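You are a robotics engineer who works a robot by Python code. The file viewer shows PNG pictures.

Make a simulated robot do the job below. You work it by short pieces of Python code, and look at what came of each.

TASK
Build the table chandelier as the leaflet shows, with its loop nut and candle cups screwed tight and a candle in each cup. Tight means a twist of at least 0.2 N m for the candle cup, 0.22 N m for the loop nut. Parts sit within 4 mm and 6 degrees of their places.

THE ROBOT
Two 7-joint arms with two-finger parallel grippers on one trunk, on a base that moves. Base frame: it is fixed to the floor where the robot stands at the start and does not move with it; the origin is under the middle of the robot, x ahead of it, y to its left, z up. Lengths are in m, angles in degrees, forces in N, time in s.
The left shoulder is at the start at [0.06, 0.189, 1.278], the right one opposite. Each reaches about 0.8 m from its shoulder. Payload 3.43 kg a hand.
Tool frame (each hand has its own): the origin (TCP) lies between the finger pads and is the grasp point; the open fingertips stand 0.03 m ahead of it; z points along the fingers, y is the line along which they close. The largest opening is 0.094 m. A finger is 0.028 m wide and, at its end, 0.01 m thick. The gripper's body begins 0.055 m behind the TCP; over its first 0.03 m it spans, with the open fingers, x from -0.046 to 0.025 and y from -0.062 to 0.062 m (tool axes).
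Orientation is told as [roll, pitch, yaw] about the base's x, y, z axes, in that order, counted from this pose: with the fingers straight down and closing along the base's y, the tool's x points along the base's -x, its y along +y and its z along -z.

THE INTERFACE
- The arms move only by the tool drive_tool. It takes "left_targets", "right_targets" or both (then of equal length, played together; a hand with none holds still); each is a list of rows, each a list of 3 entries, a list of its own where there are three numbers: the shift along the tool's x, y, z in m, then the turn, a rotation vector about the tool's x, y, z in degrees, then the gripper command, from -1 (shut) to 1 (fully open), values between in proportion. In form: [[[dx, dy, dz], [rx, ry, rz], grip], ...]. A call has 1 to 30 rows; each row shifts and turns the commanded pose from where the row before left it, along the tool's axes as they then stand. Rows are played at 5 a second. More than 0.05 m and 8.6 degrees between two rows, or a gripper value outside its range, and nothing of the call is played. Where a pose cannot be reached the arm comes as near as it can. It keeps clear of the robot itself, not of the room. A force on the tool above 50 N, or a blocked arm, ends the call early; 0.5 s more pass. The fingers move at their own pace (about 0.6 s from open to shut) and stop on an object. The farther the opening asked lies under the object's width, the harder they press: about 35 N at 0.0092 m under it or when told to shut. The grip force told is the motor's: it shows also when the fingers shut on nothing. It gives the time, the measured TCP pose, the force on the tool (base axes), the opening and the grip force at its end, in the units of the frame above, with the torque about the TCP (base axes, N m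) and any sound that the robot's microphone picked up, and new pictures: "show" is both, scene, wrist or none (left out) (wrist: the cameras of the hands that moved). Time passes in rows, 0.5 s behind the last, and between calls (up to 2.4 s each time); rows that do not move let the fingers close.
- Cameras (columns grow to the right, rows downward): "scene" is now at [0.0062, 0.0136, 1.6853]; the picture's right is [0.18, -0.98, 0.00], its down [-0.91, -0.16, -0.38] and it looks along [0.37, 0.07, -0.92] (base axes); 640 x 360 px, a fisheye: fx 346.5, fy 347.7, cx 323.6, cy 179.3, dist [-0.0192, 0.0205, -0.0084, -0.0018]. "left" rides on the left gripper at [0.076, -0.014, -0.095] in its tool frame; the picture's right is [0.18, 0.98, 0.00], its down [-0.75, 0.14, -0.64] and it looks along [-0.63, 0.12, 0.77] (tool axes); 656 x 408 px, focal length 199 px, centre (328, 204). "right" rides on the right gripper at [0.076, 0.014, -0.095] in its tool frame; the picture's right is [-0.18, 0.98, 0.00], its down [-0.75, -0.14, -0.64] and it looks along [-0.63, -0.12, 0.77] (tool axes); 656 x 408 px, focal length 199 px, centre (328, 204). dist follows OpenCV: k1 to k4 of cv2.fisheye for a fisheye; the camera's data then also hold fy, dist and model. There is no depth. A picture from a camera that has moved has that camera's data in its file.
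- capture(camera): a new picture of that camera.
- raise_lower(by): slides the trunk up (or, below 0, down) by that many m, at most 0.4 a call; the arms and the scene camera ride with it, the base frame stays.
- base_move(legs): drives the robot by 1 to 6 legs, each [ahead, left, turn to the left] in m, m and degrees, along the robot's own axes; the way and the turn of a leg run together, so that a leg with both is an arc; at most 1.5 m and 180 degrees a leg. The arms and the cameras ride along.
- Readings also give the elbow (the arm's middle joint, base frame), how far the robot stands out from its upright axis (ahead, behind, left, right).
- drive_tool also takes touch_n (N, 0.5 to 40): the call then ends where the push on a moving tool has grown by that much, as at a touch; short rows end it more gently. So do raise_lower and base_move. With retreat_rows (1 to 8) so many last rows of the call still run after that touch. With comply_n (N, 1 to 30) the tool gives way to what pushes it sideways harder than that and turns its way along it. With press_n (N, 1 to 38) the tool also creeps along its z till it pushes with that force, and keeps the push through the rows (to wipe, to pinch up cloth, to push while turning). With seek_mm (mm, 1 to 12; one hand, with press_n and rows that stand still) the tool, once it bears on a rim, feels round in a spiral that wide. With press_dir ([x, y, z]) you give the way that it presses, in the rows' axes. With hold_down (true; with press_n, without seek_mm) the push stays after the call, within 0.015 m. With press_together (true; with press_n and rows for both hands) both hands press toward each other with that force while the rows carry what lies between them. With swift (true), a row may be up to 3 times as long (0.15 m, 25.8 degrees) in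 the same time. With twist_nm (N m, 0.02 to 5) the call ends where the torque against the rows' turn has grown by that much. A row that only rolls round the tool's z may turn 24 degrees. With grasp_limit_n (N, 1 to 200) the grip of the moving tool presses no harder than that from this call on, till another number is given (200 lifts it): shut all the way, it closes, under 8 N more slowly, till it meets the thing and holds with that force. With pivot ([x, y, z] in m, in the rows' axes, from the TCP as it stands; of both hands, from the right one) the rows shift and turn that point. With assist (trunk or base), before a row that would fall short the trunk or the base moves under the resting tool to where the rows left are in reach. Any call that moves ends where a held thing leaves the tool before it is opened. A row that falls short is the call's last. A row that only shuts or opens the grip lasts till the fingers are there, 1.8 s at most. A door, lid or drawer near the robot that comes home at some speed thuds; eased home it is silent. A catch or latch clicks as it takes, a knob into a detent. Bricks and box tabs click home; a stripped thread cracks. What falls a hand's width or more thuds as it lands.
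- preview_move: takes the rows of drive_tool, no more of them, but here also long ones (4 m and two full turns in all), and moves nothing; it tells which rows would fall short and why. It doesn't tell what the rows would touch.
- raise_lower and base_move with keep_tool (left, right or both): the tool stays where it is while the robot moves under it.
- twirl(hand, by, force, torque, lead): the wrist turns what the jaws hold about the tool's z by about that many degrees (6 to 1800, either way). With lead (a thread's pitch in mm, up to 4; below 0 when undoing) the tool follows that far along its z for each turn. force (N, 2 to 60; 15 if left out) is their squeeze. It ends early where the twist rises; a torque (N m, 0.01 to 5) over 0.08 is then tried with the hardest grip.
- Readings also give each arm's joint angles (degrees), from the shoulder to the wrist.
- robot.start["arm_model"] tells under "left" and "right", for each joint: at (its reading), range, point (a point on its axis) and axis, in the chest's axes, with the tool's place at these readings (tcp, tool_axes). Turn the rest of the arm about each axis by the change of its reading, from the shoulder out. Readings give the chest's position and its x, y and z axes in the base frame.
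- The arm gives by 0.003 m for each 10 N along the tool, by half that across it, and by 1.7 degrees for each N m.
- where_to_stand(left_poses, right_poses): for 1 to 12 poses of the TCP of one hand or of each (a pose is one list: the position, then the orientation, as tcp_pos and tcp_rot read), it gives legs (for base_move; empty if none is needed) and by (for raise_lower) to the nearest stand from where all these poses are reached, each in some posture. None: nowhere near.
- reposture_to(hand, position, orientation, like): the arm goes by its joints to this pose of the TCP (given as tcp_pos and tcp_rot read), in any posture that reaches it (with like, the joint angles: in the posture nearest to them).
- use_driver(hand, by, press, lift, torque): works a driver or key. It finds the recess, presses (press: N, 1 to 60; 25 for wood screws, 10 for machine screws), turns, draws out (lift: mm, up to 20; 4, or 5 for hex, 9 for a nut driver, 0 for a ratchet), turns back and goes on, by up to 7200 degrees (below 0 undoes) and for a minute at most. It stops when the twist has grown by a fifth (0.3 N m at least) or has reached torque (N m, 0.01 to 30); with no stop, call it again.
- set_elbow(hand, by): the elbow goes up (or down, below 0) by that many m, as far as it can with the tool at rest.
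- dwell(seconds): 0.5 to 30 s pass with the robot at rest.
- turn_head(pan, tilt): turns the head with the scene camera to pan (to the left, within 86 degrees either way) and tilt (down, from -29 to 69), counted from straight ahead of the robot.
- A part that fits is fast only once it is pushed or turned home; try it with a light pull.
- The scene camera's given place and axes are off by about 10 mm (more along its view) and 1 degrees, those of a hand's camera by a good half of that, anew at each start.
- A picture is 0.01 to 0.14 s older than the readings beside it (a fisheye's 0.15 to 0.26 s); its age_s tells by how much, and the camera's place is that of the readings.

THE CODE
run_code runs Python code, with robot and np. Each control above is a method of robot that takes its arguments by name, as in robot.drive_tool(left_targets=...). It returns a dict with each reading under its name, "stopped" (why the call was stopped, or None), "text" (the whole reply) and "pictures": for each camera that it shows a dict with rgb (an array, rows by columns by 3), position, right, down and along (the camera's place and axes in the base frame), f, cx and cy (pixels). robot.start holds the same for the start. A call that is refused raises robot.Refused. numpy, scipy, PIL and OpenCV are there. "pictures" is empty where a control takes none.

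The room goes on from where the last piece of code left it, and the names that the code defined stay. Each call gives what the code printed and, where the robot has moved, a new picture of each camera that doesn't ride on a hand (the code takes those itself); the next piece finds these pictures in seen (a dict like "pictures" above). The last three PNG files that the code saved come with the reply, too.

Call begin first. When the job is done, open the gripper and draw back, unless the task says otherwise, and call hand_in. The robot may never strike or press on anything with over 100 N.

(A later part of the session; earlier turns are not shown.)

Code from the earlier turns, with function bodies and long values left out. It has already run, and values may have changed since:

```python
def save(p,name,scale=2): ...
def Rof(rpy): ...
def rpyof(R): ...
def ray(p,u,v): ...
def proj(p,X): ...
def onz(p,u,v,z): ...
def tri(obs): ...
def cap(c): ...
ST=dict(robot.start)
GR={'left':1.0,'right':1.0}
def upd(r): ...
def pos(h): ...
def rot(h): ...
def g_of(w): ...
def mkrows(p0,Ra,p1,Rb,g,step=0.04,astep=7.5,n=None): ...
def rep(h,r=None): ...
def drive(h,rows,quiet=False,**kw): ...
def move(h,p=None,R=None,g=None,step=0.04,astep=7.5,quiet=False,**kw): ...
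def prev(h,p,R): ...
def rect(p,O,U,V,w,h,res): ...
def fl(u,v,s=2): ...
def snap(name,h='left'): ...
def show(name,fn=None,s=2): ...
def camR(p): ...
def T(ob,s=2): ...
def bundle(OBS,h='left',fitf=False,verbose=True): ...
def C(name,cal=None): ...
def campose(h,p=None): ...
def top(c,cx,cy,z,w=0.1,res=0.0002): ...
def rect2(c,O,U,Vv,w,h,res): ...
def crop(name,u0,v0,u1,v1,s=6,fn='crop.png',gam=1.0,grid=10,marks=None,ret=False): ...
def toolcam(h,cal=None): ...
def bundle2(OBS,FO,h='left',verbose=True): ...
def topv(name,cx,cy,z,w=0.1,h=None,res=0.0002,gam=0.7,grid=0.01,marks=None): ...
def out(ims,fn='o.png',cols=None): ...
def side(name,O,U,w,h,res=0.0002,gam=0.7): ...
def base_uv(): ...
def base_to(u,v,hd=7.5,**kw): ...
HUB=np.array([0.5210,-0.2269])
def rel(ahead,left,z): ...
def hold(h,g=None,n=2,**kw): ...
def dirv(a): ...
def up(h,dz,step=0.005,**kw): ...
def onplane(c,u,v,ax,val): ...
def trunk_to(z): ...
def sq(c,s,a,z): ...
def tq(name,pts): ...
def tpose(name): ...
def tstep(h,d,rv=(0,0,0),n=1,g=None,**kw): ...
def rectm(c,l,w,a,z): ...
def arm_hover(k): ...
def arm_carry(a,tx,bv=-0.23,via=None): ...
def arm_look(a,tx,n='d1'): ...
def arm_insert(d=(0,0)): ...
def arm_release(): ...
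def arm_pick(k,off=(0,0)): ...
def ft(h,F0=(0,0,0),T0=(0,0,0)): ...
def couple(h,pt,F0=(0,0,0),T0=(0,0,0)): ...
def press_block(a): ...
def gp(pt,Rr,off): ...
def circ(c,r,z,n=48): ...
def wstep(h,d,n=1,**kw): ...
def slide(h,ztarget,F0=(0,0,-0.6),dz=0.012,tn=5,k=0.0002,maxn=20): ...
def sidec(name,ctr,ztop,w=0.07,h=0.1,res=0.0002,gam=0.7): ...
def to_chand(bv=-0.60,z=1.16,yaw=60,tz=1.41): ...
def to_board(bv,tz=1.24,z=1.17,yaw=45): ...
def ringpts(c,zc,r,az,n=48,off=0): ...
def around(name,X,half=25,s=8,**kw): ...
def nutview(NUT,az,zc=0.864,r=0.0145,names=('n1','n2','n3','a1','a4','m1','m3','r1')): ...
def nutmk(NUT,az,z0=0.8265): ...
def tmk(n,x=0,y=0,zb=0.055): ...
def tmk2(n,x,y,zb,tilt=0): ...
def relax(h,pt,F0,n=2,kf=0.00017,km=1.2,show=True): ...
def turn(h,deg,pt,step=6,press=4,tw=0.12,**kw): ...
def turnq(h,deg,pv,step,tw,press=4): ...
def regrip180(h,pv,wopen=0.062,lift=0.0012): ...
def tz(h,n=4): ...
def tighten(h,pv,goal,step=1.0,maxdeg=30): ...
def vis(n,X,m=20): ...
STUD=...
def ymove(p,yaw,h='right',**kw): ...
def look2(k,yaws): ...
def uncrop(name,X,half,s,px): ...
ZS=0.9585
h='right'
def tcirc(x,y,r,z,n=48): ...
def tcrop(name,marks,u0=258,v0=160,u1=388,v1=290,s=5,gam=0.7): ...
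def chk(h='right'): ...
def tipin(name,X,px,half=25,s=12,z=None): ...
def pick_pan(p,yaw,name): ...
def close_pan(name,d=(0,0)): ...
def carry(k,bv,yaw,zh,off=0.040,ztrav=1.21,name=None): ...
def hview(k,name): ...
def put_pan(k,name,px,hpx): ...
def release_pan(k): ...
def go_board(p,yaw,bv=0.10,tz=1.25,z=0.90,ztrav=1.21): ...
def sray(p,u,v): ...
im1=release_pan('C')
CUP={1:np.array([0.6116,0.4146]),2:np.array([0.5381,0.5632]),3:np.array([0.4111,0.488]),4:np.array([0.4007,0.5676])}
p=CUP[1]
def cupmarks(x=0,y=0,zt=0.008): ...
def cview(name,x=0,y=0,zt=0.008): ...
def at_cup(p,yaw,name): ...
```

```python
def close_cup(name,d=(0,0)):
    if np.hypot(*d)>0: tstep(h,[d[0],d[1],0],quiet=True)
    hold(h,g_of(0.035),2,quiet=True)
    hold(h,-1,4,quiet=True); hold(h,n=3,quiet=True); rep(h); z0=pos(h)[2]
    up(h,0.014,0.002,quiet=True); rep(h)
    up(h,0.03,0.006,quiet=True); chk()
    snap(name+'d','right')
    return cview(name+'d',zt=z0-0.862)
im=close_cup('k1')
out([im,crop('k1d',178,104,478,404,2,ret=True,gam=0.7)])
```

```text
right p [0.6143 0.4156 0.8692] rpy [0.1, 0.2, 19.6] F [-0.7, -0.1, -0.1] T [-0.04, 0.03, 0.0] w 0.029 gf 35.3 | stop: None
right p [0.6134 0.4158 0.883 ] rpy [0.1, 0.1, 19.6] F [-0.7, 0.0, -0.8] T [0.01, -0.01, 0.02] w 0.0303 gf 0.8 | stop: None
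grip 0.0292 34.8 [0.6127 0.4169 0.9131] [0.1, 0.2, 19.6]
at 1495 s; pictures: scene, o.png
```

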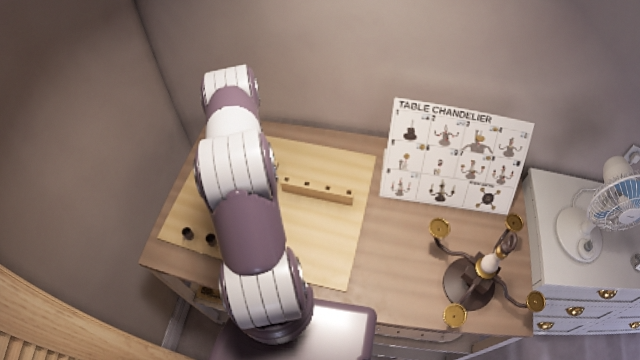

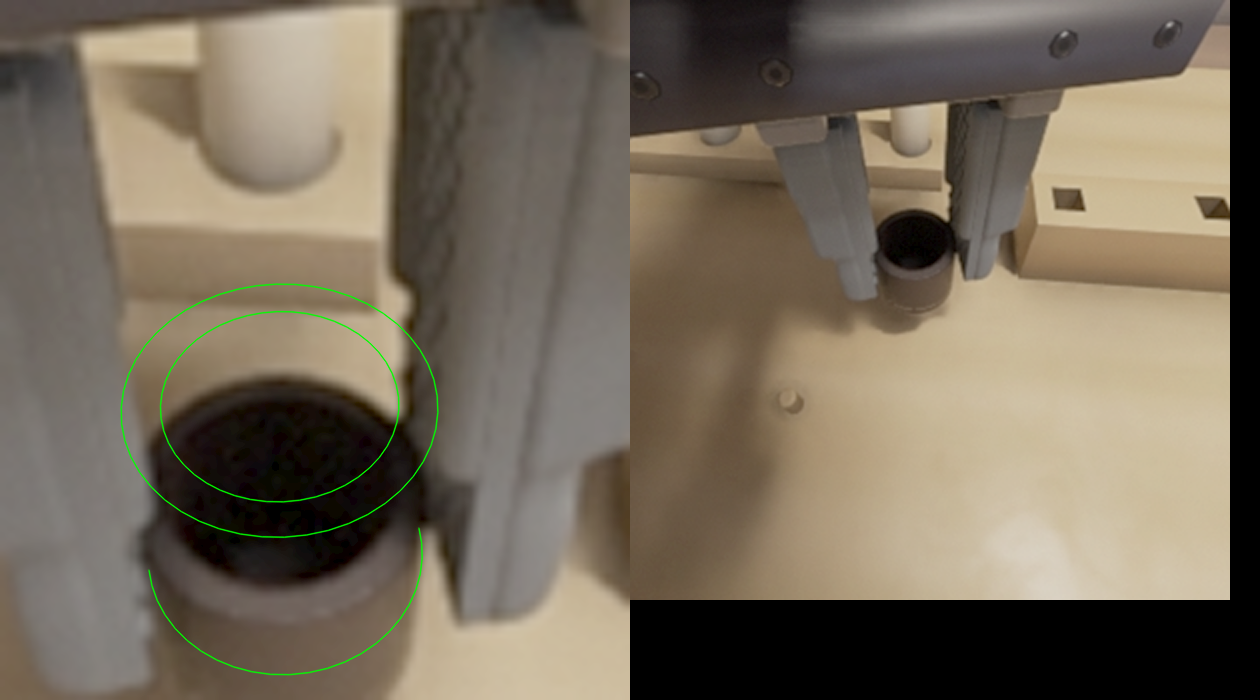

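```python
up(h,-0.02,0.005,quiet=True)
r=up(h,-0.018,0.002,touch_n=3); 
hold(h,g_of(0.034),2,quiet=True); hold(h,g_of(0.05),2,quiet=True)
up(h,0.870-pos(h)[2],0.004,touch_n=4,quiet=True); hold(h,n=2)
snap('k1c','right'); out([cview('k1c',zt=pos(h)[2]-0.862)])
```

```text
right p [0.6128 0.4161 0.8841] rpy [0.1, 0.2, 19.6] F [-0.5, -0.1, -0.5] T [-0.01, 0.02, 0.01] w 0.0292 gf 34.7 | stop: stopped in row 7 (right hand): the force on the tool changed by as much as was asked; the commanded pose now lies on the row's line, as far along as the tool got
    right joints allow a turn about the tool's z of: [160.0, -180.0] / stops so far: 1 / stopped in row 7 (right hand): the force on the tool changed by as much as was asked; the commanded pose now lies on the row's line, as far along as the tool got
right p [0.613  0.4156 0.8693] rpy [0.2, 0.2, 19.6] F [0.2, -0.3, -0.1] T [0.02, -0.01, 0.0] w 0.0501 gf 0.2 | stop: None
    right joints allow a turn about the tool's z of: [160.0, -180.0] / stops so far: 1
at 1502 s; pictures: scene, o.png
```

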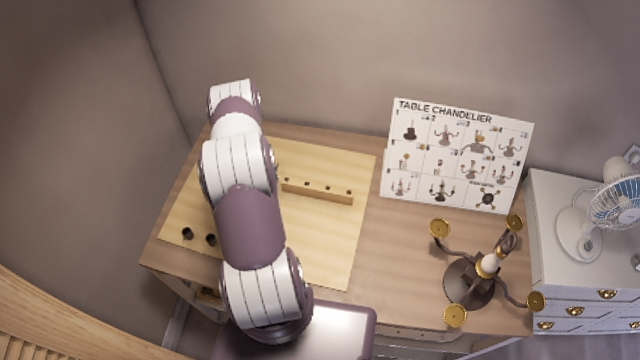

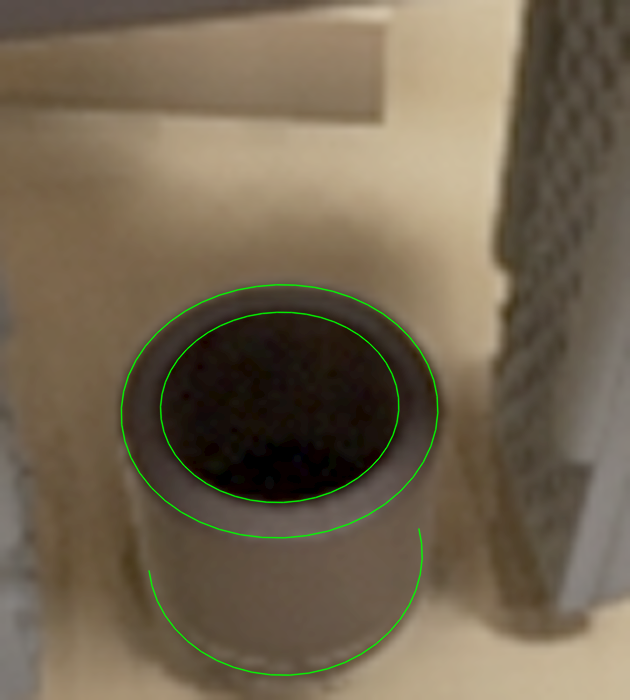

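```python
tstep(h,[0,0,0],[0,0,-90],n=8,quiet=True); hold(h,n=2)
snap('k1r','right'); im0=cview('k1r',zt=pos(h)[2]-0.862)
im=close_cup('k1')
out([im0,im])
```

```text
right p [0.6124 0.4164 0.8684] rpy [0.6, 0.3, 109.6] F [0.1, 0.0, 0.5] T [0.0, -0.01, 0.01] w 0.0501 gf 0.0 | stop: None
    right joints allow a turn about the tool's z of: [250.0, -90.0] / stops so far: 1
right p [0.6127 0.4167 0.8694] rpy [0.1, 0.4, 109.6] F [0.3, -0.2, -0.2] T [0.05, -0.02, -0.01] w 0.0291 gf 35.1 | stop: None
right p [0.6136 0.4171 0.8847] rpy [0.1, 0.3, 109.6] F [0.9, 0.0, -1.1] T [0.02, -0.01, 0.02] w 0.0291 gf 34.7 | stop: None
grip 0.0291 34.8 [0.6134 0.4172 0.9141] [0.1, 0.4, 109.6]
at 1512 s; pictures: scene, o.png
```

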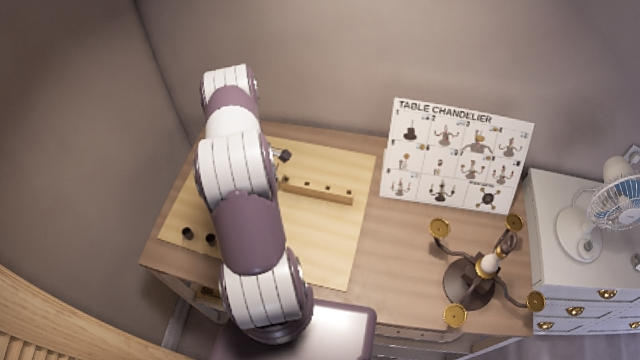

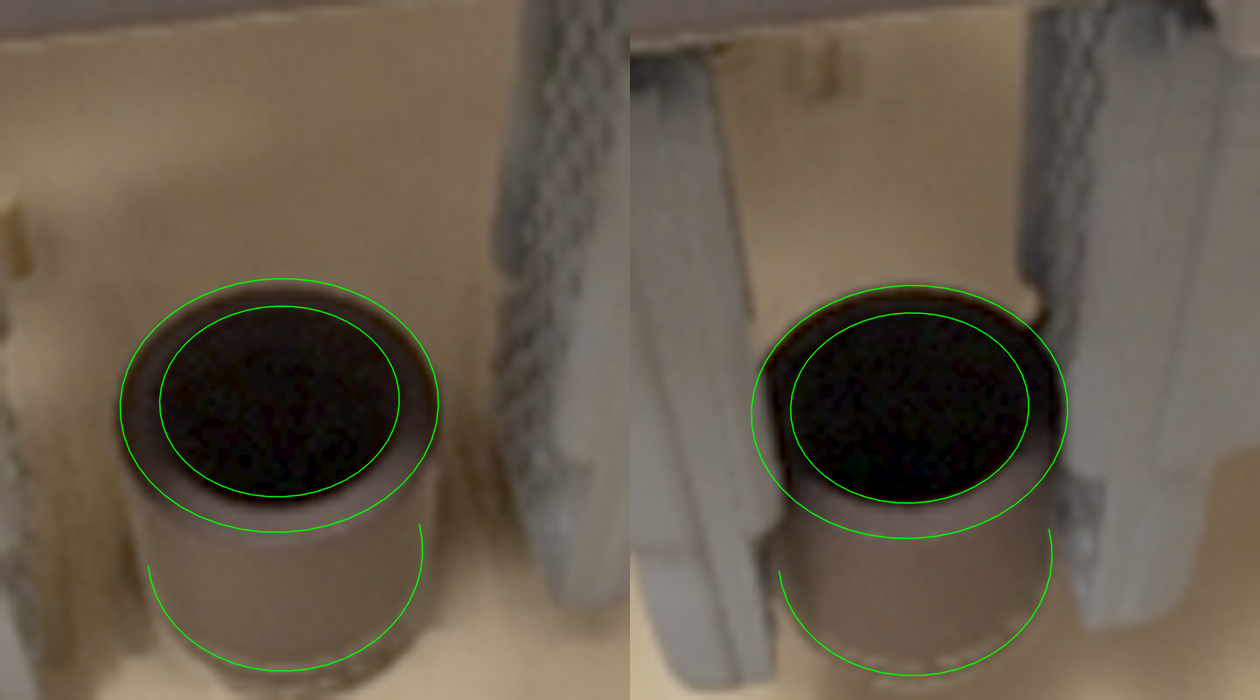

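```python
def okgrip(w0):
    chk(); assert abs(ST['right_grip_width']-w0)<0.002 and ST['right_finger_force']>5
def carryA(yaw,zh,off):
    w0=ST['right_grip_width']
    if pos(h)[2]<1.03: up(h,1.03-pos(h)[2],0.02,quiet=True)
    okgrip(w0); trunk_to(1.37)
    move(h,rel(0.22,-0.44,max(1.15,zh+0.05)),[0,0,70],step=0.03,quiet=True); okgrip(w0)
    r=base_to(0.086,-0.12,97.5); assert not r['stopped']; okgrip(w0)
    t=STUD['A']+off*dirv(yaw)
    ymove(np.r_[t,zh+0.05],yaw,step=0.025,quiet=True); okgrip(w0)
    move(h,np.r_[t,zh],[0,0,yaw],step=0.012)
    print(ST['right_joint angles'],ST['right_elbow'],ST['chest position'])
def kview(k,name):
    snap(name,'right')
    out([around(name,np.r_[STUD[k],0.953],25,12,gam=0.7,marks=[np.r_[STUD[k],ZS],circ(STUD[k],0.0036,0.9525)]),cview(name,zt=0.0075)])
carryA(140,1.008,0.026); kview('A','kA')
```

```text
grip 0.0291 35.3 [0.6146 0.4181 1.0301] [0.1, 0.4, 109.6]
grip 0.0291 35.2 [0.4625 0.3782 1.1511] [0.1, 0.0, 70.2]
base [ 0.0935 -0.1228 98.4   ] None chest z 1.3708
grip 0.0291 35.4 [0.5032 0.1742 1.1512] [0.2, 0.0, 70.3]
grip 0.0291 34.9 [ 0.5678 -0.07    1.0592] [-0.2, 0.3, 140.1]
right p [ 0.5654 -0.0687  1.0066] rpy [0.3, -0.2, 140.1] F [0.2, -0.7, -1.9] T [-0.02, -0.02, 0.01] w 0.0291 gf 34.9 | stop: None
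    right joints allow a turn about the tool's z of: [360.0, -180.0] / stops so far: 1
[108.2, 28.7, 58.0, 91.0, -2.2, 2.7, -147.6] [0.5196, -0.0612, 1.4828] [0.1112, -0.1089, 1.3678]
at 1527 s; pictures: scene, o.png
```

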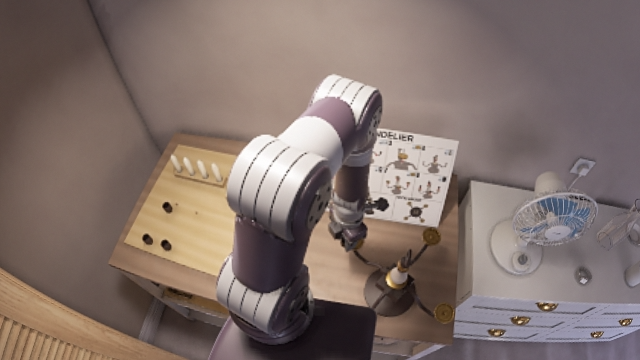

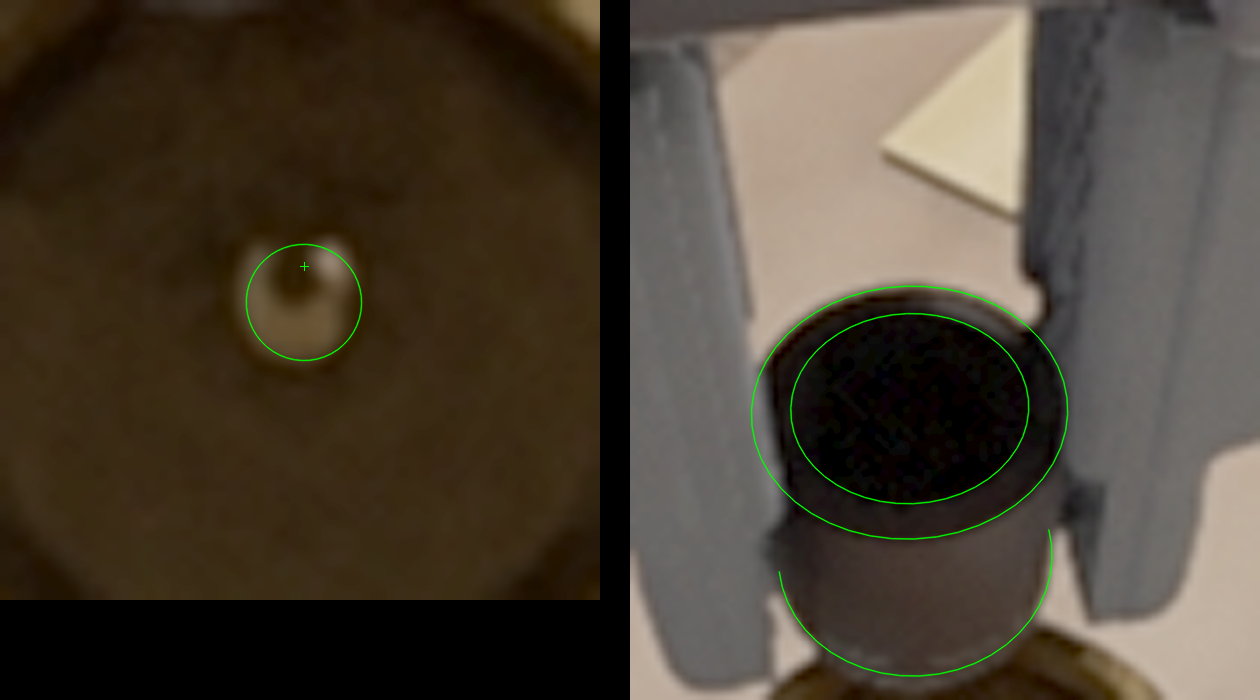

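```python
def cup_down(k,name,px,cx=0.0002,cy=0.0):
    a,Xw=tipin(name,np.r_[STUD[k],0.953],px)
    tstep(h,[a[0]-cx,a[1]-cy,0],n=4,quiet=True)
    hold(h,n=6,quiet=True); F0=np.array(ST['right_contact_force']); print('F0',F0,pos(h))
    r=up(h,-0.012,0.001,touch_n=2.8,quiet=True); print('stopped',bool(r['stopped'])); hold(h,n=5,quiet=True); rep(h)
    return F0
F0=cup_down('A','kA',(294,272))
snap('kA2','right'); out([crop('kA2',258,160,388,320,4,ret=True,gam=0.6,marks=[circ(STUD['A'],0.028,0.958)])])
```

```text
tip world [ 0.5862 -0.087   0.9585] tool [ 0.0265 -0.0004  0.0488]
F0 [ 0.5 -0.7 -0.6] [ 0.5869 -0.0855  1.007 ]
stopped True
right p [ 0.5864 -0.0844  0.9997] rpy [0.2, -0.1, 140.1] F [-0.7, 0.6, -2.0] T [-0.04, -0.02, -0.02] w 0.0291 gf 35.0 | stop: None
at 1534 s; pictures: scene, o.png
```

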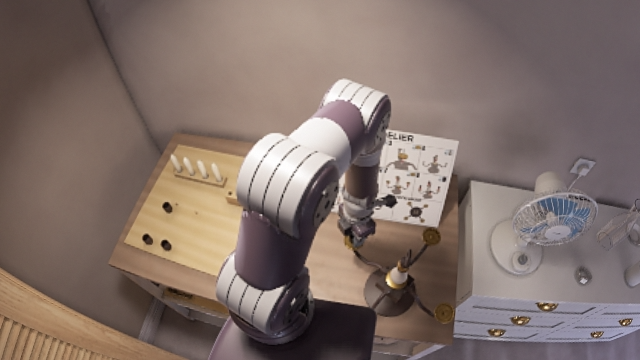

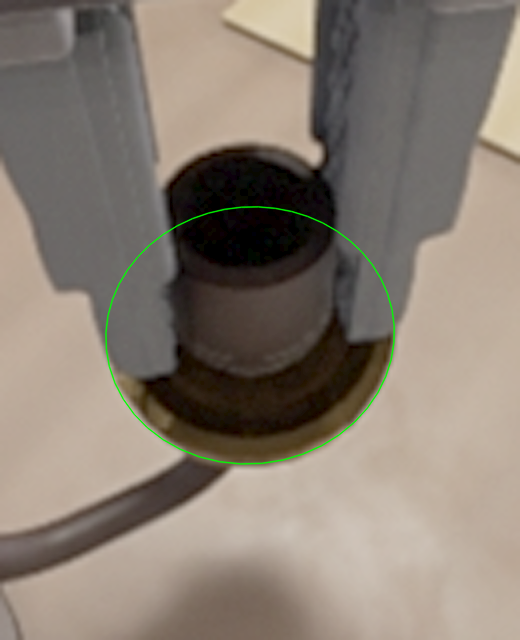

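```python
pv=[0.0001,0,0.03]
r=turnq(h,150,pv,7.5,0.18,press=2)
print(ST['right_joint angles'])
if not r['stopped']:
    r=turnq(h,150,pv,7.5,0.18,press=2); print(ST['right_joint angles'])
hold(h,n=5); ft(h)
```

```text
turn [ 0.5871 -0.0848  0.9993] [0.1, 0.1, -9.9] 0.0291 34.7  []   tool F [-1.2  1.1 -2.9] T [ 0.01 -0.16 -0.  ]
[110.7, 39.1, 44.7, 94.1, 0.7, 2.2, -3.0]
turn [ 0.5868 -0.0853  0.9993] [-0.2, -0.1, -160.2] 0.0291 35.4  []   tool F [ 1.3 -1.8 -2.3] T [-0.3   0.03 -0.04]
[110.8, 43.3, 37.2, 99.5, 67.8, 0.0, 80.0]
right p [ 0.5868 -0.0853  0.9992] rpy [-0.1, -0.1, -160.1] F [0.4, 1.0, 1.6] T [-0.22, -0.16, -0.02] w 0.0291 gf 35.5 | stop: None
    right joints allow a turn about the tool's z of: [180.0, -360.0] / stops so far: 1
   tool F [ 0.7 -0.8 -1.6] T [-0.26  0.08  0.02]
at 1544 s; pictures: scene
```

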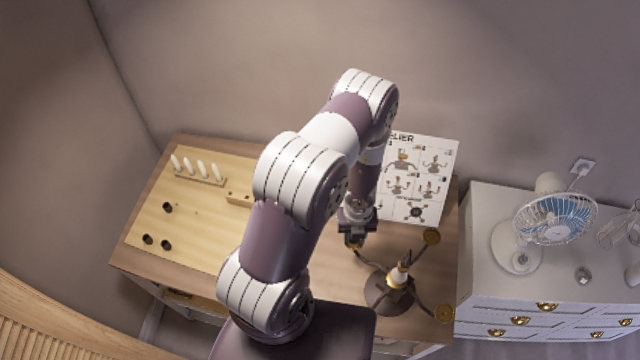

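```python
def tw(by,force=12,lead=1.0,**kw):
    r=upd(robot.twirl(hand=h,by=by,force=force,lead=lead,**kw)); GR[h]=g_of(ST['right_grip_width'])
    rep(h); print('   ',' / '.join(l for l in r['text'].split('\n') if not any(l.startswith(s) for s in ('left_','right_','trunk travel','robot x','stands out','chest ','head pan')))); print(ST['right_joint angles']); return r
r=tw(720)
snap('kA3','right'); out([crop('kA3',258,160,388,320,4,ret=True,gam=0.6,marks=[circ(STUD['A'],0.028,0.958)]),cview('kA3',zt=0.0075)])
```

```text
right p [ 0.5874 -0.0863  0.9974] rpy [-0.1, -0.6, -161.1] F [-0.5, 0.2, -0.3] T [0.01, 0.04, -0.01] w 0.0458 gf 0.1 | stop: None
    clock: 1592.3 / stops so far: 1 / fingers rolled: 720.0 / strokes: 6
[110.7, 46.4, 32.1, 102.2, 71.6, -0.3, 77.2]
at 1593 s; pictures: scene, o.png
```

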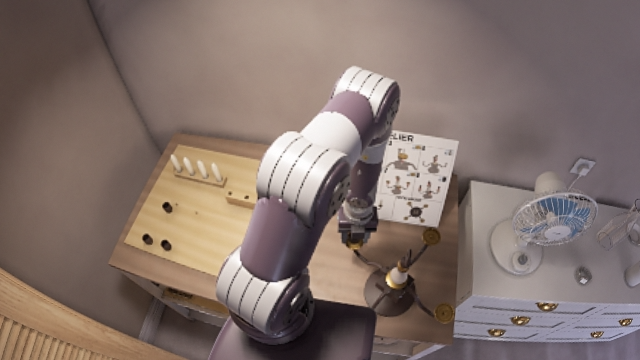

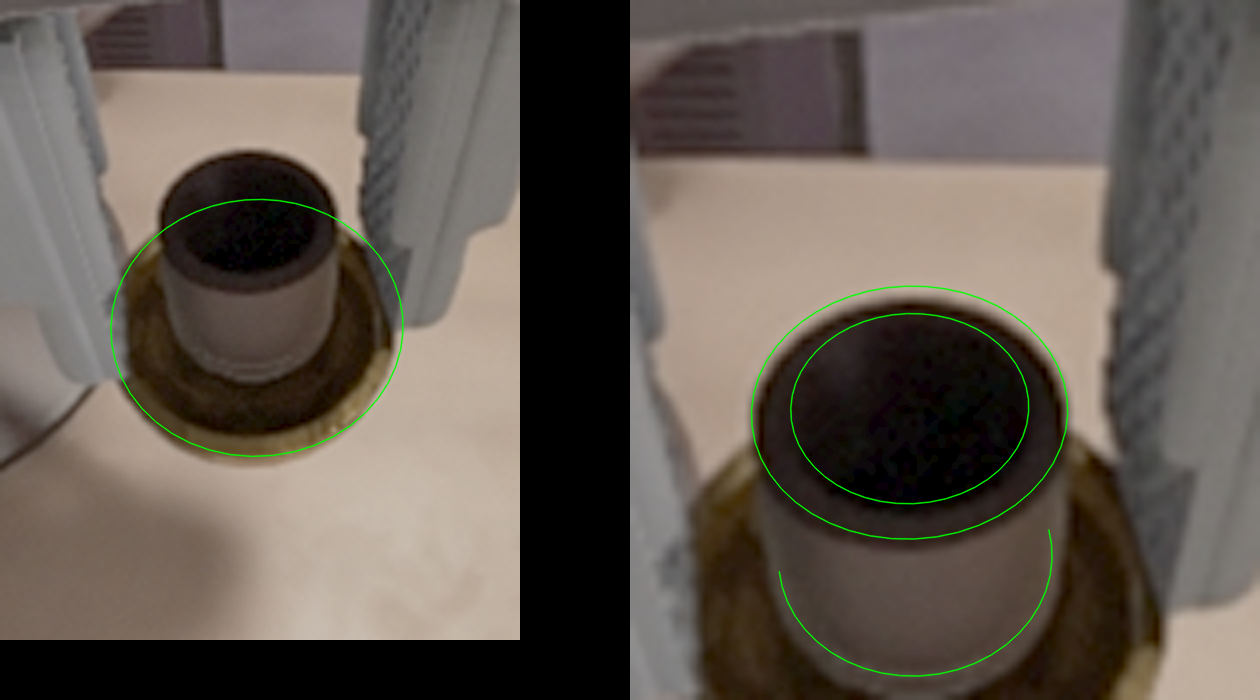

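```python
r=tw(900)
snap('kA4','right'); out([crop('kA4',258,160,388,320,4,ret=True,gam=0.6,marks=[circ(STUD['A'],0.028,0.958)]),cview('kA4',zt=0.0075)])
```

```text
right p [ 0.5926 -0.0868  0.9972] rpy [-0.5, -1.7, 179.8] F [1.2, 0.2, 0.9] T [0.01, 0.01, -0.03] w 0.0453 gf 0.0 | stop: it turns too hard, or the strokes slip, at about 0.34 N m
    clock: 1642.5 / stops so far: 1 / fingers rolled: 499.0 / strokes: 7 / stopped: it turns too hard, or the strokes slip, at about 0.34 N m
[110.7, 53.1, 20.3, 108.3, 83.1, 0.0, 85.0]
at 1643 s; pictures: scene, o.png
```

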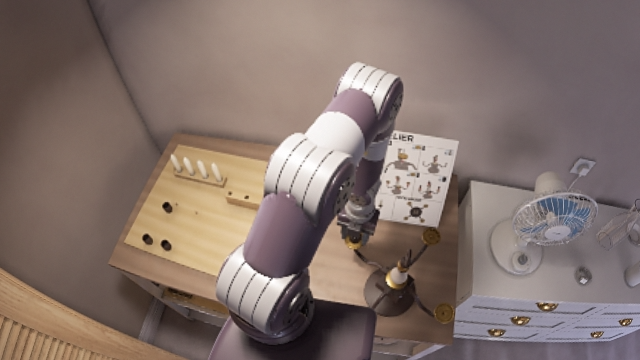

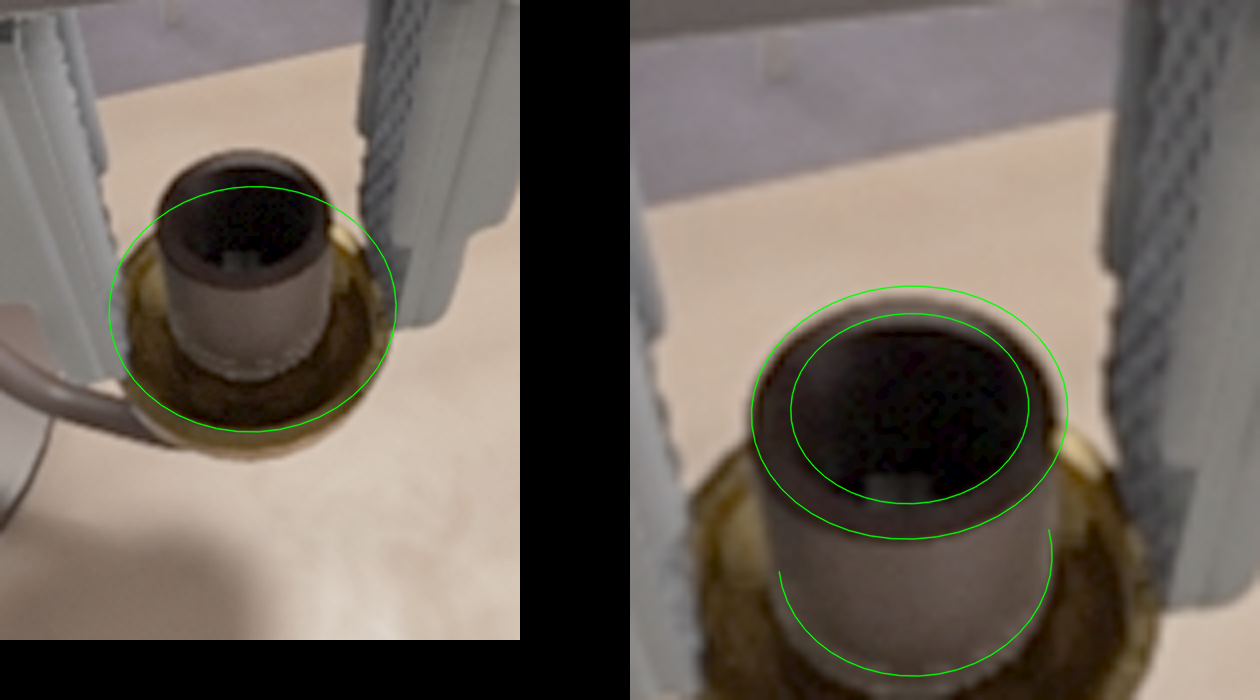

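```python
hold(h,g_of(0.06),2,quiet=True)
tstep(h,[0,0,-0.045],n=6,quiet=True)
move(h,np.r_[0.5926,-0.0868,1.07],[0,0,-170],quiet=True); print(ST['right_joint angles'])
ymove(np.r_[0.5926,-0.0868,1.10],-24,quiet=True); print(ST['right_joint angles'])
ymove(np.r_[HUB[:2]+0.03*dirv(-24),1.22],-24,quiet=True); print(ST['right_joint angles'])
snap('top1','right')
out([topv('top1',HUB[0],HUB[1],0.958,0.40,res=0.0005,grid=0.05,marks=[circ(STUD[k],0.028,0.958) for k in 'ABCD'])])
```

```text
[110.3, 58.4, -11.5, 132.3, 161.4, -1.0, -3.5]
[110.3, 56.8, -12.0, 133.8, 144.4, -1.1, -41.4]
[113.4, 53.7, -12.3, 135.8, 151.4, -2.3, -62.3]
at 1651 s; pictures: scene, o.png
```

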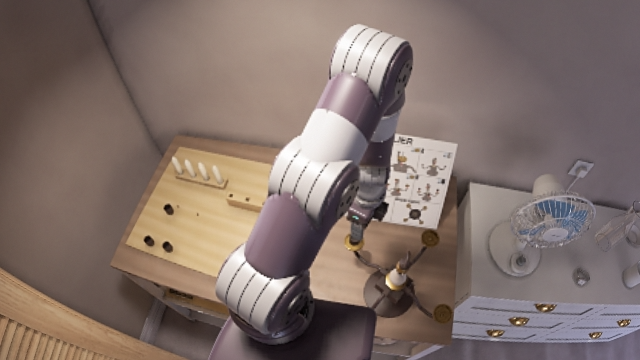

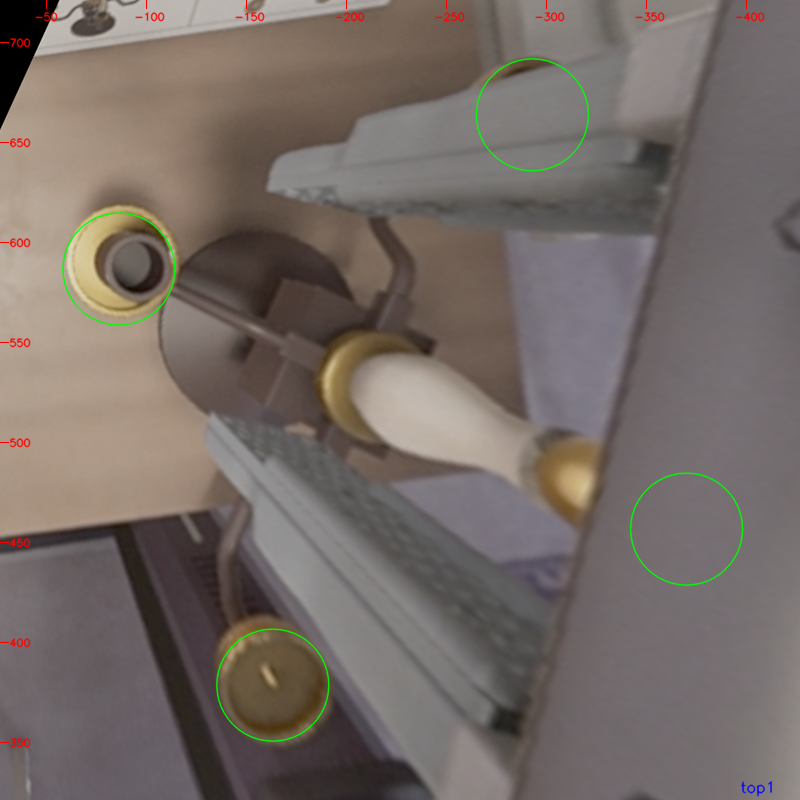

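```python
rep(h); print(ST['right_joint angles'],ST['right_elbow'],ST['chest position'],base_uv())
am=robot.start['arm_model']['right']
for j in (am['joints'] if 'joints' in am else am): print(j)
print({k:v for k,v in ST.items() if 'reach' in k or 'allow' in k})
```

```text
right p [ 0.5868 -0.1051  1.0967] rpy [0.7, -1.0, -104.1] F [0.7, 0.3, 0.3] T [0.01, -0.02, 0.02] w 0.0593 gf 0.0 | stop: None
[113.4, 53.6, -12.3, 135.8, 151.9, -2.4, -62.8] [0.5375, -0.0877, 1.5715] [0.11, -0.1099, 1.3801] (np.float64(0.09349049100245956), np.float64(-0.12265226492861446), 98.4)
at
range
point
axis
slides
tcp
tool_axes
{"right joints allow a turn about the tool's z of": [240.0, -100.0], "left joints allow a turn about the tool's z of": [160.0, -170.0], 'left hand out of reach, approached as far as the arm can': 'row 8 (row 8: joint 6 at its end (1 is at the shoulder); short by 0.007 m and 3.0 degrees)', 'right hand out of reach, approached as far as the arm can': 'row 2 (row 2: joint 5 at its end (1 is at the shoulder); short by 0.008 m and 3.0 degrees)'}
at 1651 s; pictures: none, as the robot has not moved
```

```python
print(np.round(am['range'],1))
r=base_to(0.088,0.10,97.5); rep(h)
tgt=rel(0.06+0.0,-0.189-0.36,1.14); print(tgt)
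r=upd(robot.reposture_to(hand='right',position=[float(x) for x in tgt],orientation=[0,0,7.5],like=[90,55,35,72,0,17,0])); rep(h); print(ST['right_joint angles'],ST['right_elbow'])
```

```text
[[-129.  129.]
 [ -18.  155.]
 [ -26.   95.]
 [   2.  147.]
 [-164.  164.]
 [-115.   55.]
 [-172.  172.]]
base [ 0.0894  0.0983 98.1   ] None chest z 1.3803
right p [0.5532 0.1061 1.0956] rpy [0.6, -0.8, -104.3] F [0.2, -0.4, 1.2] T [0.08, 0.01, 0.01] w 0.0593 gf 0.0 | stop: None
[0.6109 0.2459 1.14  ]
right p [0.6112 0.2459 1.1396] rpy [-0.1, 0.2, 7.5] F [0.4, 0.1, -1.2] T [-0.02, -0.01, -0.01] w 0.0593 gf 0.1 | stop: None
[90.0, 52.4, -27.4, 132.5, -0.4, 22.6, 1.2] [0.4764, 0.2291, 1.5785]
at 1656 s; pictures: scene
```

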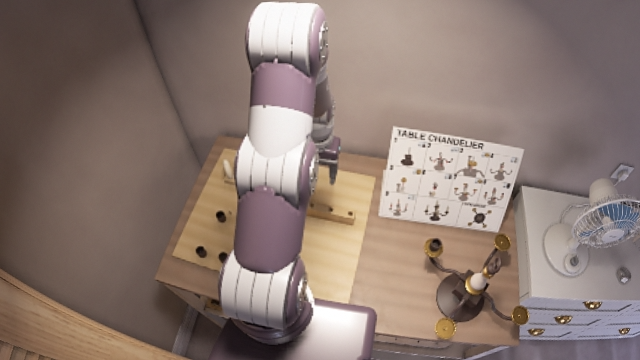

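```python
trunk_to(1.40)
move(h,rel(0.31,-0.46,1.21),[0,0,45],quiet=True); print(ST['right_joint angles'])
r=base_to(0.086,-0.52,97.5); rep(h)
move(h,np.r_[HUB[:2]+0.06*dirv(45),1.21],[0,0,45],g=1); print(ST['right_joint angles'])
snap('top2','right')
out([topv('top2',HUB[0],HUB[1],0.958,0.40,res=0.0005,grid=0.05,marks=[circ(STUD[k],0.028,0.958) for k in 'ABCD'])])
```

```text
[47.8, 46.4, -23.9, 128.7, 0.1, 28.9, 5.1]
base [ 0.0887 -0.527  97.7   ] None chest z 1.3933
right p [ 0.5707 -0.1478  1.2105] rpy [0.0, 0.1, 44.7] F [0.3, 0.2, 0.4] T [0.01, 0.0, 0.02] w 0.0593 gf 0.1 | stop: None
right p [ 0.5643 -0.1854  1.2116] rpy [0.2, 0.0, 45.3] F [0.3, 0.1, 0.4] T [-0.04, 0.02, -0.01] w 0.0941 gf 0.1 | stop: None
    right joints allow a turn about the tool's z of: [170.0, -170.0] / stops so far: 1
[51.0, 42.1, -22.2, 135.5, 0.3, 24.5, 1.2]
at 1665 s; pictures: scene, o.png
```

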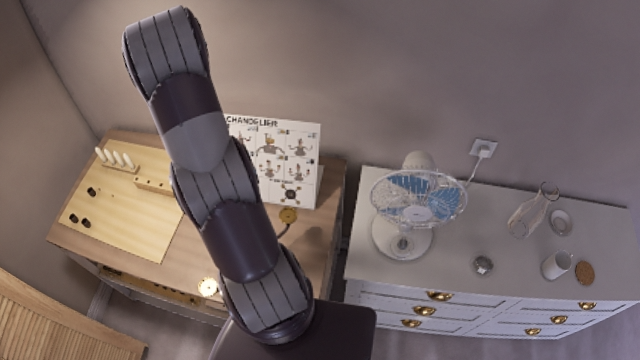

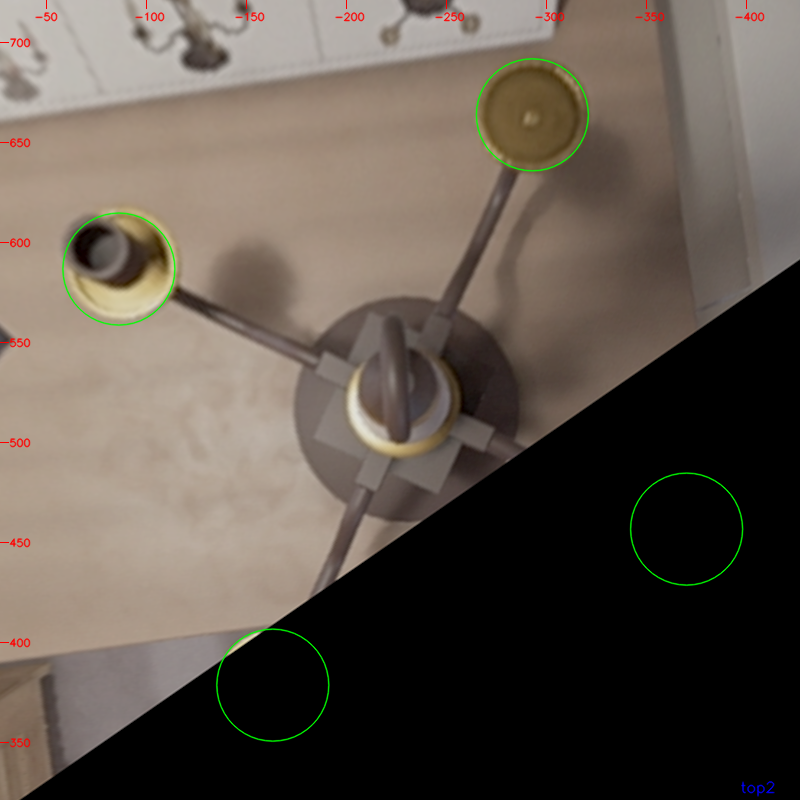

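```python
pA=np.array([0.590,-0.0878])
move(h,np.r_[pA,1.21],[0,0,50],g=g_of(0.055),quiet=True)
move(h,np.r_[pA,1.04],[0,0,50],step=0.025); print(ST['right_joint angles'])
snap('kA5','right')
out([topv('kA5',pA[0],pA[1],0.988,0.07,res=0.00012,marks=[circ(pA,0.0146,0.988)]),topv('kA5',pA[0],pA[1],0.958,0.07,res=0.00012,marks=[circ(pA,0.028,0.958)])])
```

```text
right p [ 0.5915 -0.0857  1.0408] rpy [0.2, -0.2, 50.0] F [-0.3, -0.2, 0.1] T [-0.04, -0.01, 0.0] w 0.0549 gf 0.0 | stop: None
    right joints allow a turn about the tool's z of: [170.0, -170.0] / stops so far: 1
[44.6, 74.1, -15.1, 101.5, 0.5, 19.3, 2.6]
at 1669 s; pictures: scene, o.png
```

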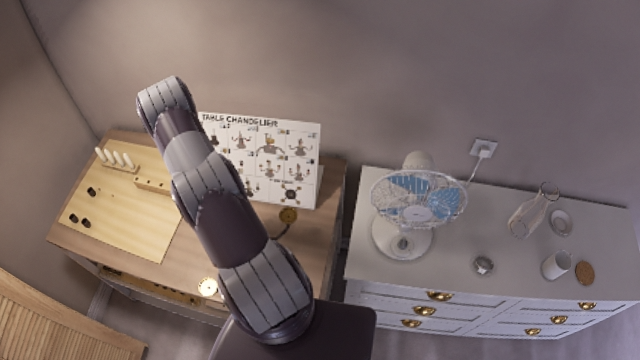

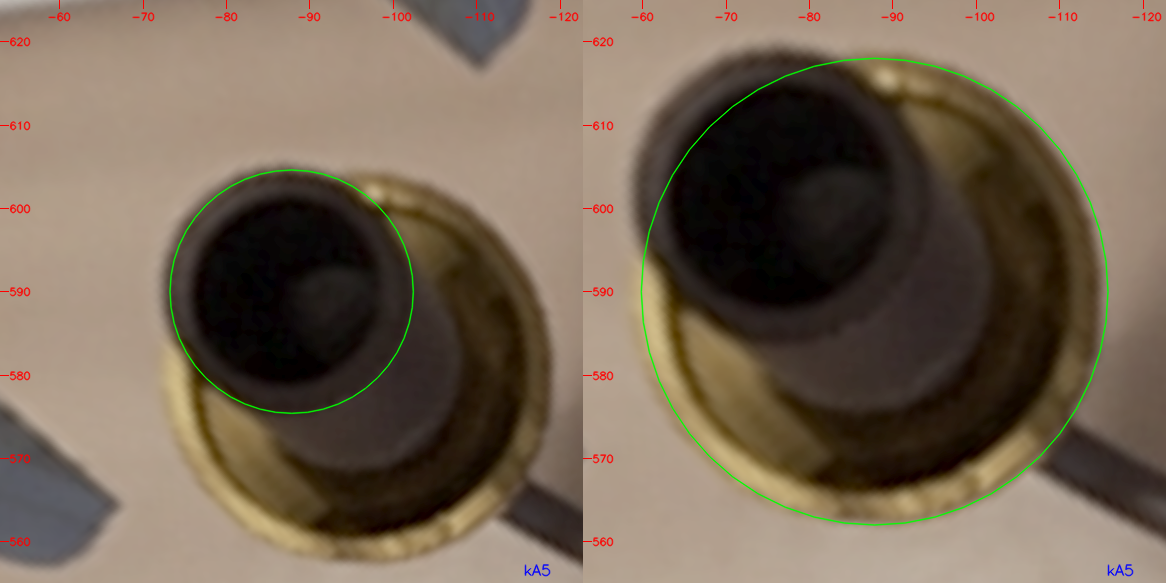

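```python
STUD['A']=np.array([0.5902,-0.0873])
move(h,np.r_[STUD['A'],0.9958],[0,0,50],step=0.008)
snap('kA6','right'); im=cview('kA6',zt=pos(h)[2]-0.988)
print('zero',tz(h,6))
hold(h,g_of(0.035),2,quiet=True); hold(h,-1,4,quiet=True); hold(h,n=4); ft(h)
print('gripped',tz(h,4))
out([im])
```

```text
right p [ 0.5904 -0.0856  0.9962] rpy [0.2, -0.1, 50.1] F [-0.2, -0.1, 0.3] T [0.02, 0.0, 0.01] w 0.0549 gf 0.1 | stop: None
    right joints allow a turn about the tool's z of: [170.0, -170.0] / stops so far: 1
zero -0.0033333333333333335
right p [ 0.5903 -0.0862  0.9954] rpy [-0.2, 0.1, 50.1] F [-1.6, -1.1, -0.4] T [0.0, -0.02, -0.03] w 0.0293 gf 34.6 | stop: None
    right joints allow a turn about the tool's z of: [170.0, -170.0] / stops so far: 1
   tool F [1.9 0.5 0.4] T [ 0.02 -0.01  0.03]
gripped -0.017499999999999998
at 1679 s; pictures: scene, o.png
```

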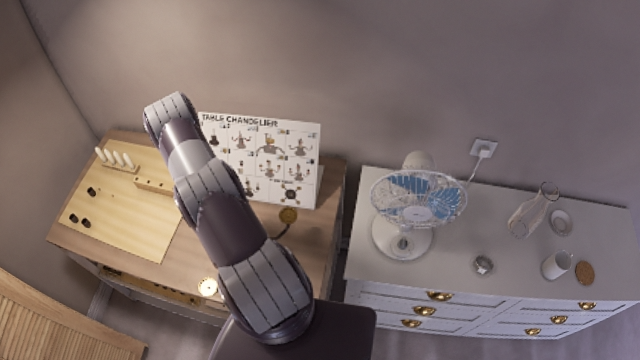

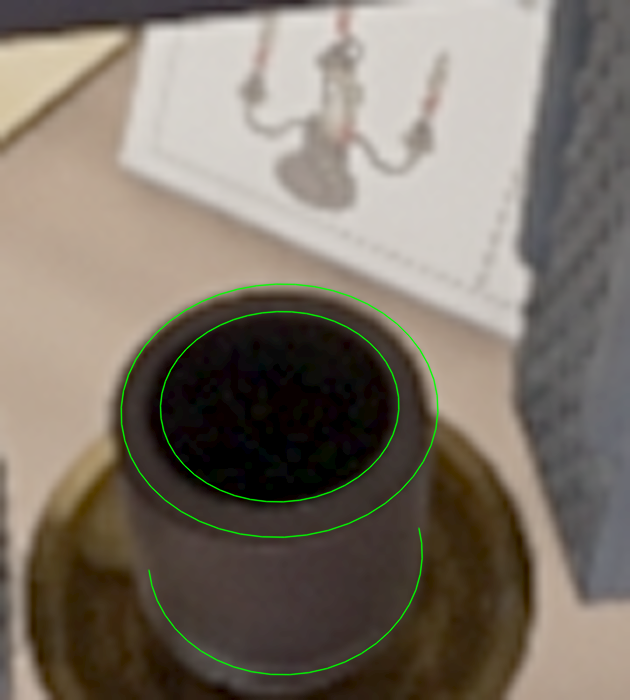

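```python
tstep(h,[0.0004,0,0],quiet=True)
log=tighten(h,[0.0003,0,0.02],0.30,step=0.3,maxdeg=6)
```

```text
0.3 yaw 49.9 Tz -0.047 [-0.8, 0.0, -0.1] 0.0293 
  0.6 yaw 49.7 Tz 0.093 [0.7, 1.8, 1.2] 0.0293 
  0.9 yaw 49.2 Tz 0.113 [1.4, -0.8, 0.5] 0.0293 
  1.2 yaw 49.2 Tz 0.077 [0.6, -0.5, 0.5] 0.0293 
  1.5 yaw 48.9 Tz 0.103 [1.1, 0.0, 0.2] 0.0293 
  1.8 yaw 48.5 Tz 0.093 [1.4, -0.9, -0.1] 0.0293 
  2.1 yaw 48.1 Tz 0.103 [1.0, 2.4, 0.3] 0.0293 
  2.4 yaw 47.7 Tz 0.087 [1.1, 2.2, 0.0] 0.0293 
  2.7 yaw 47.4 Tz 0.107 [0.4, 1.1, -0.1] 0.0293 
  3.0 yaw 47.4 Tz 0.073 [0.4, 0.8, 0.2] 0.0293 
  3.3 yaw 47.0 Tz 0.090 [2.8, -1.0, 0.0] 0.0293 
  3.6 yaw 46.7 Tz 0.107 [0.9, -0.3, 0.3] 0.0293 
  3.9 yaw 46.3 Tz 0.107 [1.2, 0.2, -0.5] 0.0293 
  4.2 yaw 45.9 Tz 0.090 [1.5, 2.7, 0.9] 0.0293 
  4.5 yaw 45.7 Tz 0.127 [1.7, -0.7, -0.4] 0.0293 
  4.8 yaw 45.4 Tz -0.020 [-1.1, 1.4, 0.6] 0.0293 
  5.1 yaw 45.1 Tz 0.060 [1.3, 1.6, -1.3] 0.0293 
  5.4 yaw 44.7 Tz 0.117 [1.7, 2.5, 0.1] 0.0293 
  5.7 yaw 44.7 Tz 0.097 [1.4, 0.3, 0.6] 0.0293 
  6.0 yaw 44.3 Tz 0.100 [2.1, 0.9, -0.1] 0.0293 
  6.3 yaw 43.8 Tz 0.097 [2.0, 2.2, 0.9] 0.0293
at 1719 s; pictures: scene
```

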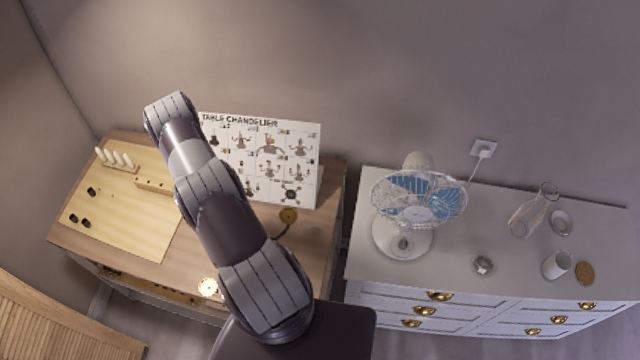

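```python
hold(h,-1,3,grasp_limit_n=12); 
def turnz(deg,step,tw=None,pv=(0.0003,0,0.02),lead=1.0,**kw):
    n=int(round(abs(deg)/step)); d=deg/n
    rows=[[[0,0,lead*0.001*d/360],[0,0,d],GR[h]]]*n
    if tw: kw['twist_nm']=tw
    r=drive(h,rows,pivot=[float(x) for x in pv],quiet=True,**kw)
    ex=[l for l in r['text'].split('\n') if any(s in l for s in('sound','heard','crack','click','reach'))]
    t=tz(h,3)
    print('yaw %.1f z %.4f w %.4f gf %.1f Tz %.3f'%(ST[h+'_tcp_rot'][2],pos(h)[2],ST[h+'_grip_width'],ST[h+'_finger_force'],t),'STOP' if r['stopped'] else '',ex or '','j5,6,7',ST[h+'_joint angles'][4:],end=''); ft(h)
    return t,r
for i in range(4):
    t,r=turnz(30,1.5,0.2)
    if t>0.2 or r['stopped']: break
```

```text
right p [ 0.5906 -0.0868  0.9955] rpy [-0.2, 0.0, 43.8] F [1.2, 2.0, -0.3] T [0.04, 0.02, 0.0] w 0.0294 gf 11.8 | stop: None
    right joints allow a turn about the tool's z of: [160.0, -180.0] / stops so far: 1
yaw 19.6 z 0.9959 w 0.0295 gf 11.0 Tz -0.023 STOP  j5,6,7 [-0.5, 16.9, 34.2]   tool F [-1.1 -1.4 -0.6] T [-0.03 -0.01  0.  ]
at 1727 s; pictures: scene
```

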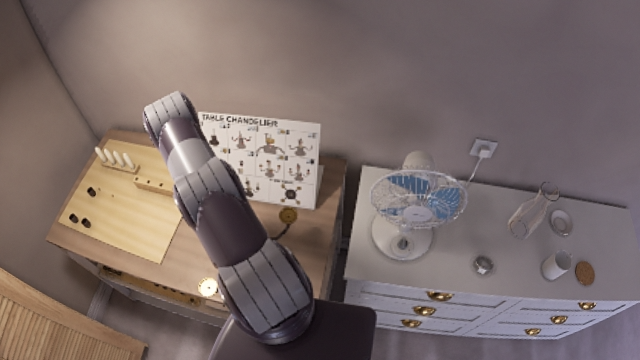

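```python
for i in range(10):
    t,r=turnz(0.5,0.5)
    if t>0.28: break
```

```text
yaw 19.3 z 0.9959 w 0.0295 gf 9.8 Tz 0.090   j5,6,7 [-0.5, 16.9, 34.6]   tool F [-1.3 -1.  -0.6] T [-0.   -0.02 -0.08]
yaw 18.9 z 0.9956 w 0.0295 gf 10.9 Tz 0.070   j5,6,7 [-0.4, 17.1, 34.8]   tool F [-0.3  1.6 -2.1] T [-0.    0.04 -0.06]
yaw 18.4 z 0.9957 w 0.0295 gf 10.7 Tz 0.113   j5,6,7 [-0.5, 17.0, 35.2]   tool F [-0.9 -0.3 -0.5] T [-0.02  0.   -0.13]
yaw 18.1 z 0.9955 w 0.0295 gf 10.6 Tz 0.100   j5,6,7 [-0.5, 17.0, 35.8]   tool F [-1.1 -0.3 -3.4] T [-0.02 -0.04 -0.1 ]
yaw 17.5 z 0.9962 w 0.0295 gf 10.9 Tz 0.123   j5,6,7 [-0.4, 16.8, 36.2]   tool F [-0.2 -1.2 -0.3] T [-0.   -0.03 -0.13]
yaw 17.0 z 0.9962 w 0.0295 gf 10.7 Tz 0.120   j5,6,7 [-0.4, 16.8, 36.8]   tool F [-0.8 -1.3  0.1] T [-0.04 -0.04 -0.09]
yaw 16.5 z 0.9962 w 0.0295 gf 10.6 Tz 0.117   j5,6,7 [-0.4, 16.8, 37.3]   tool F [-1.1 -0.6  0.7] T [-0.03 -0.01 -0.08]
yaw 15.9 z 0.9962 w 0.0296 gf 10.9 Tz 0.077   j5,6,7 [-0.3, 16.7, 37.6]   tool F [-1.3  1.6  0.3] T [-0.05 -0.02 -0.07]
yaw 15.5 z 0.9962 w 0.0296 gf 10.3 Tz 0.097   j5,6,7 [-0.2, 16.7, 37.9]   tool F [-1.6  0.9 -0.6] T [-0.03 -0.04 -0.08]
yaw 15.1 z 0.9962 w 0.0296 gf 10.6 Tz 0.117   j5,6,7 [-0.4, 16.8, 38.7]   tool F [-1.7 -1.1  0. ] T [-0.02  0.   -0.07]
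at 1745 s; pictures: scene
```

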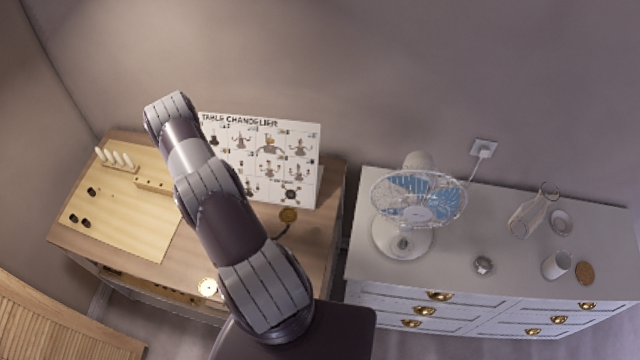

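```python
for i in range(4):
    t,r=turnz(30,2)
    if t>0.2 or r['stopped']: break
snap('kA7','right'); out([cview('kA7',zt=pos(h)[2]-0.988)])
```

```text
yaw -15.2 z 0.9963 w 0.0295 gf 10.7 Tz 0.027   j5,6,7 [-0.6, 17.1, 69.0]   tool F [ 1.4  0.7 -0.4] T [-0.07  0.05  0.01]
yaw -45.6 z 0.9958 w 0.0290 gf 10.5 Tz 0.107   j5,6,7 [-1.3, 16.7, 100.0]   tool F [2.6 3.2 0.5] T [-0.11  0.07 -0.1 ]
yaw -75.3 z 0.9955 w 0.0295 gf 10.5 Tz 0.123   j5,6,7 [-0.7, 16.2, 129.2]   tool F [ 1.4  3.8 -0.2] T [-0.09  0.04 -0.11]
yaw -104.9 z 0.9943 w 0.0295 gf 11.0 Tz 0.070   j5,6,7 [-0.3, 17.0, 158.4]   tool F [ 0.6  1.3 -0.5] T [-0.04  0.05 -0.03]
at 1766 s; pictures: scene, o.png
```

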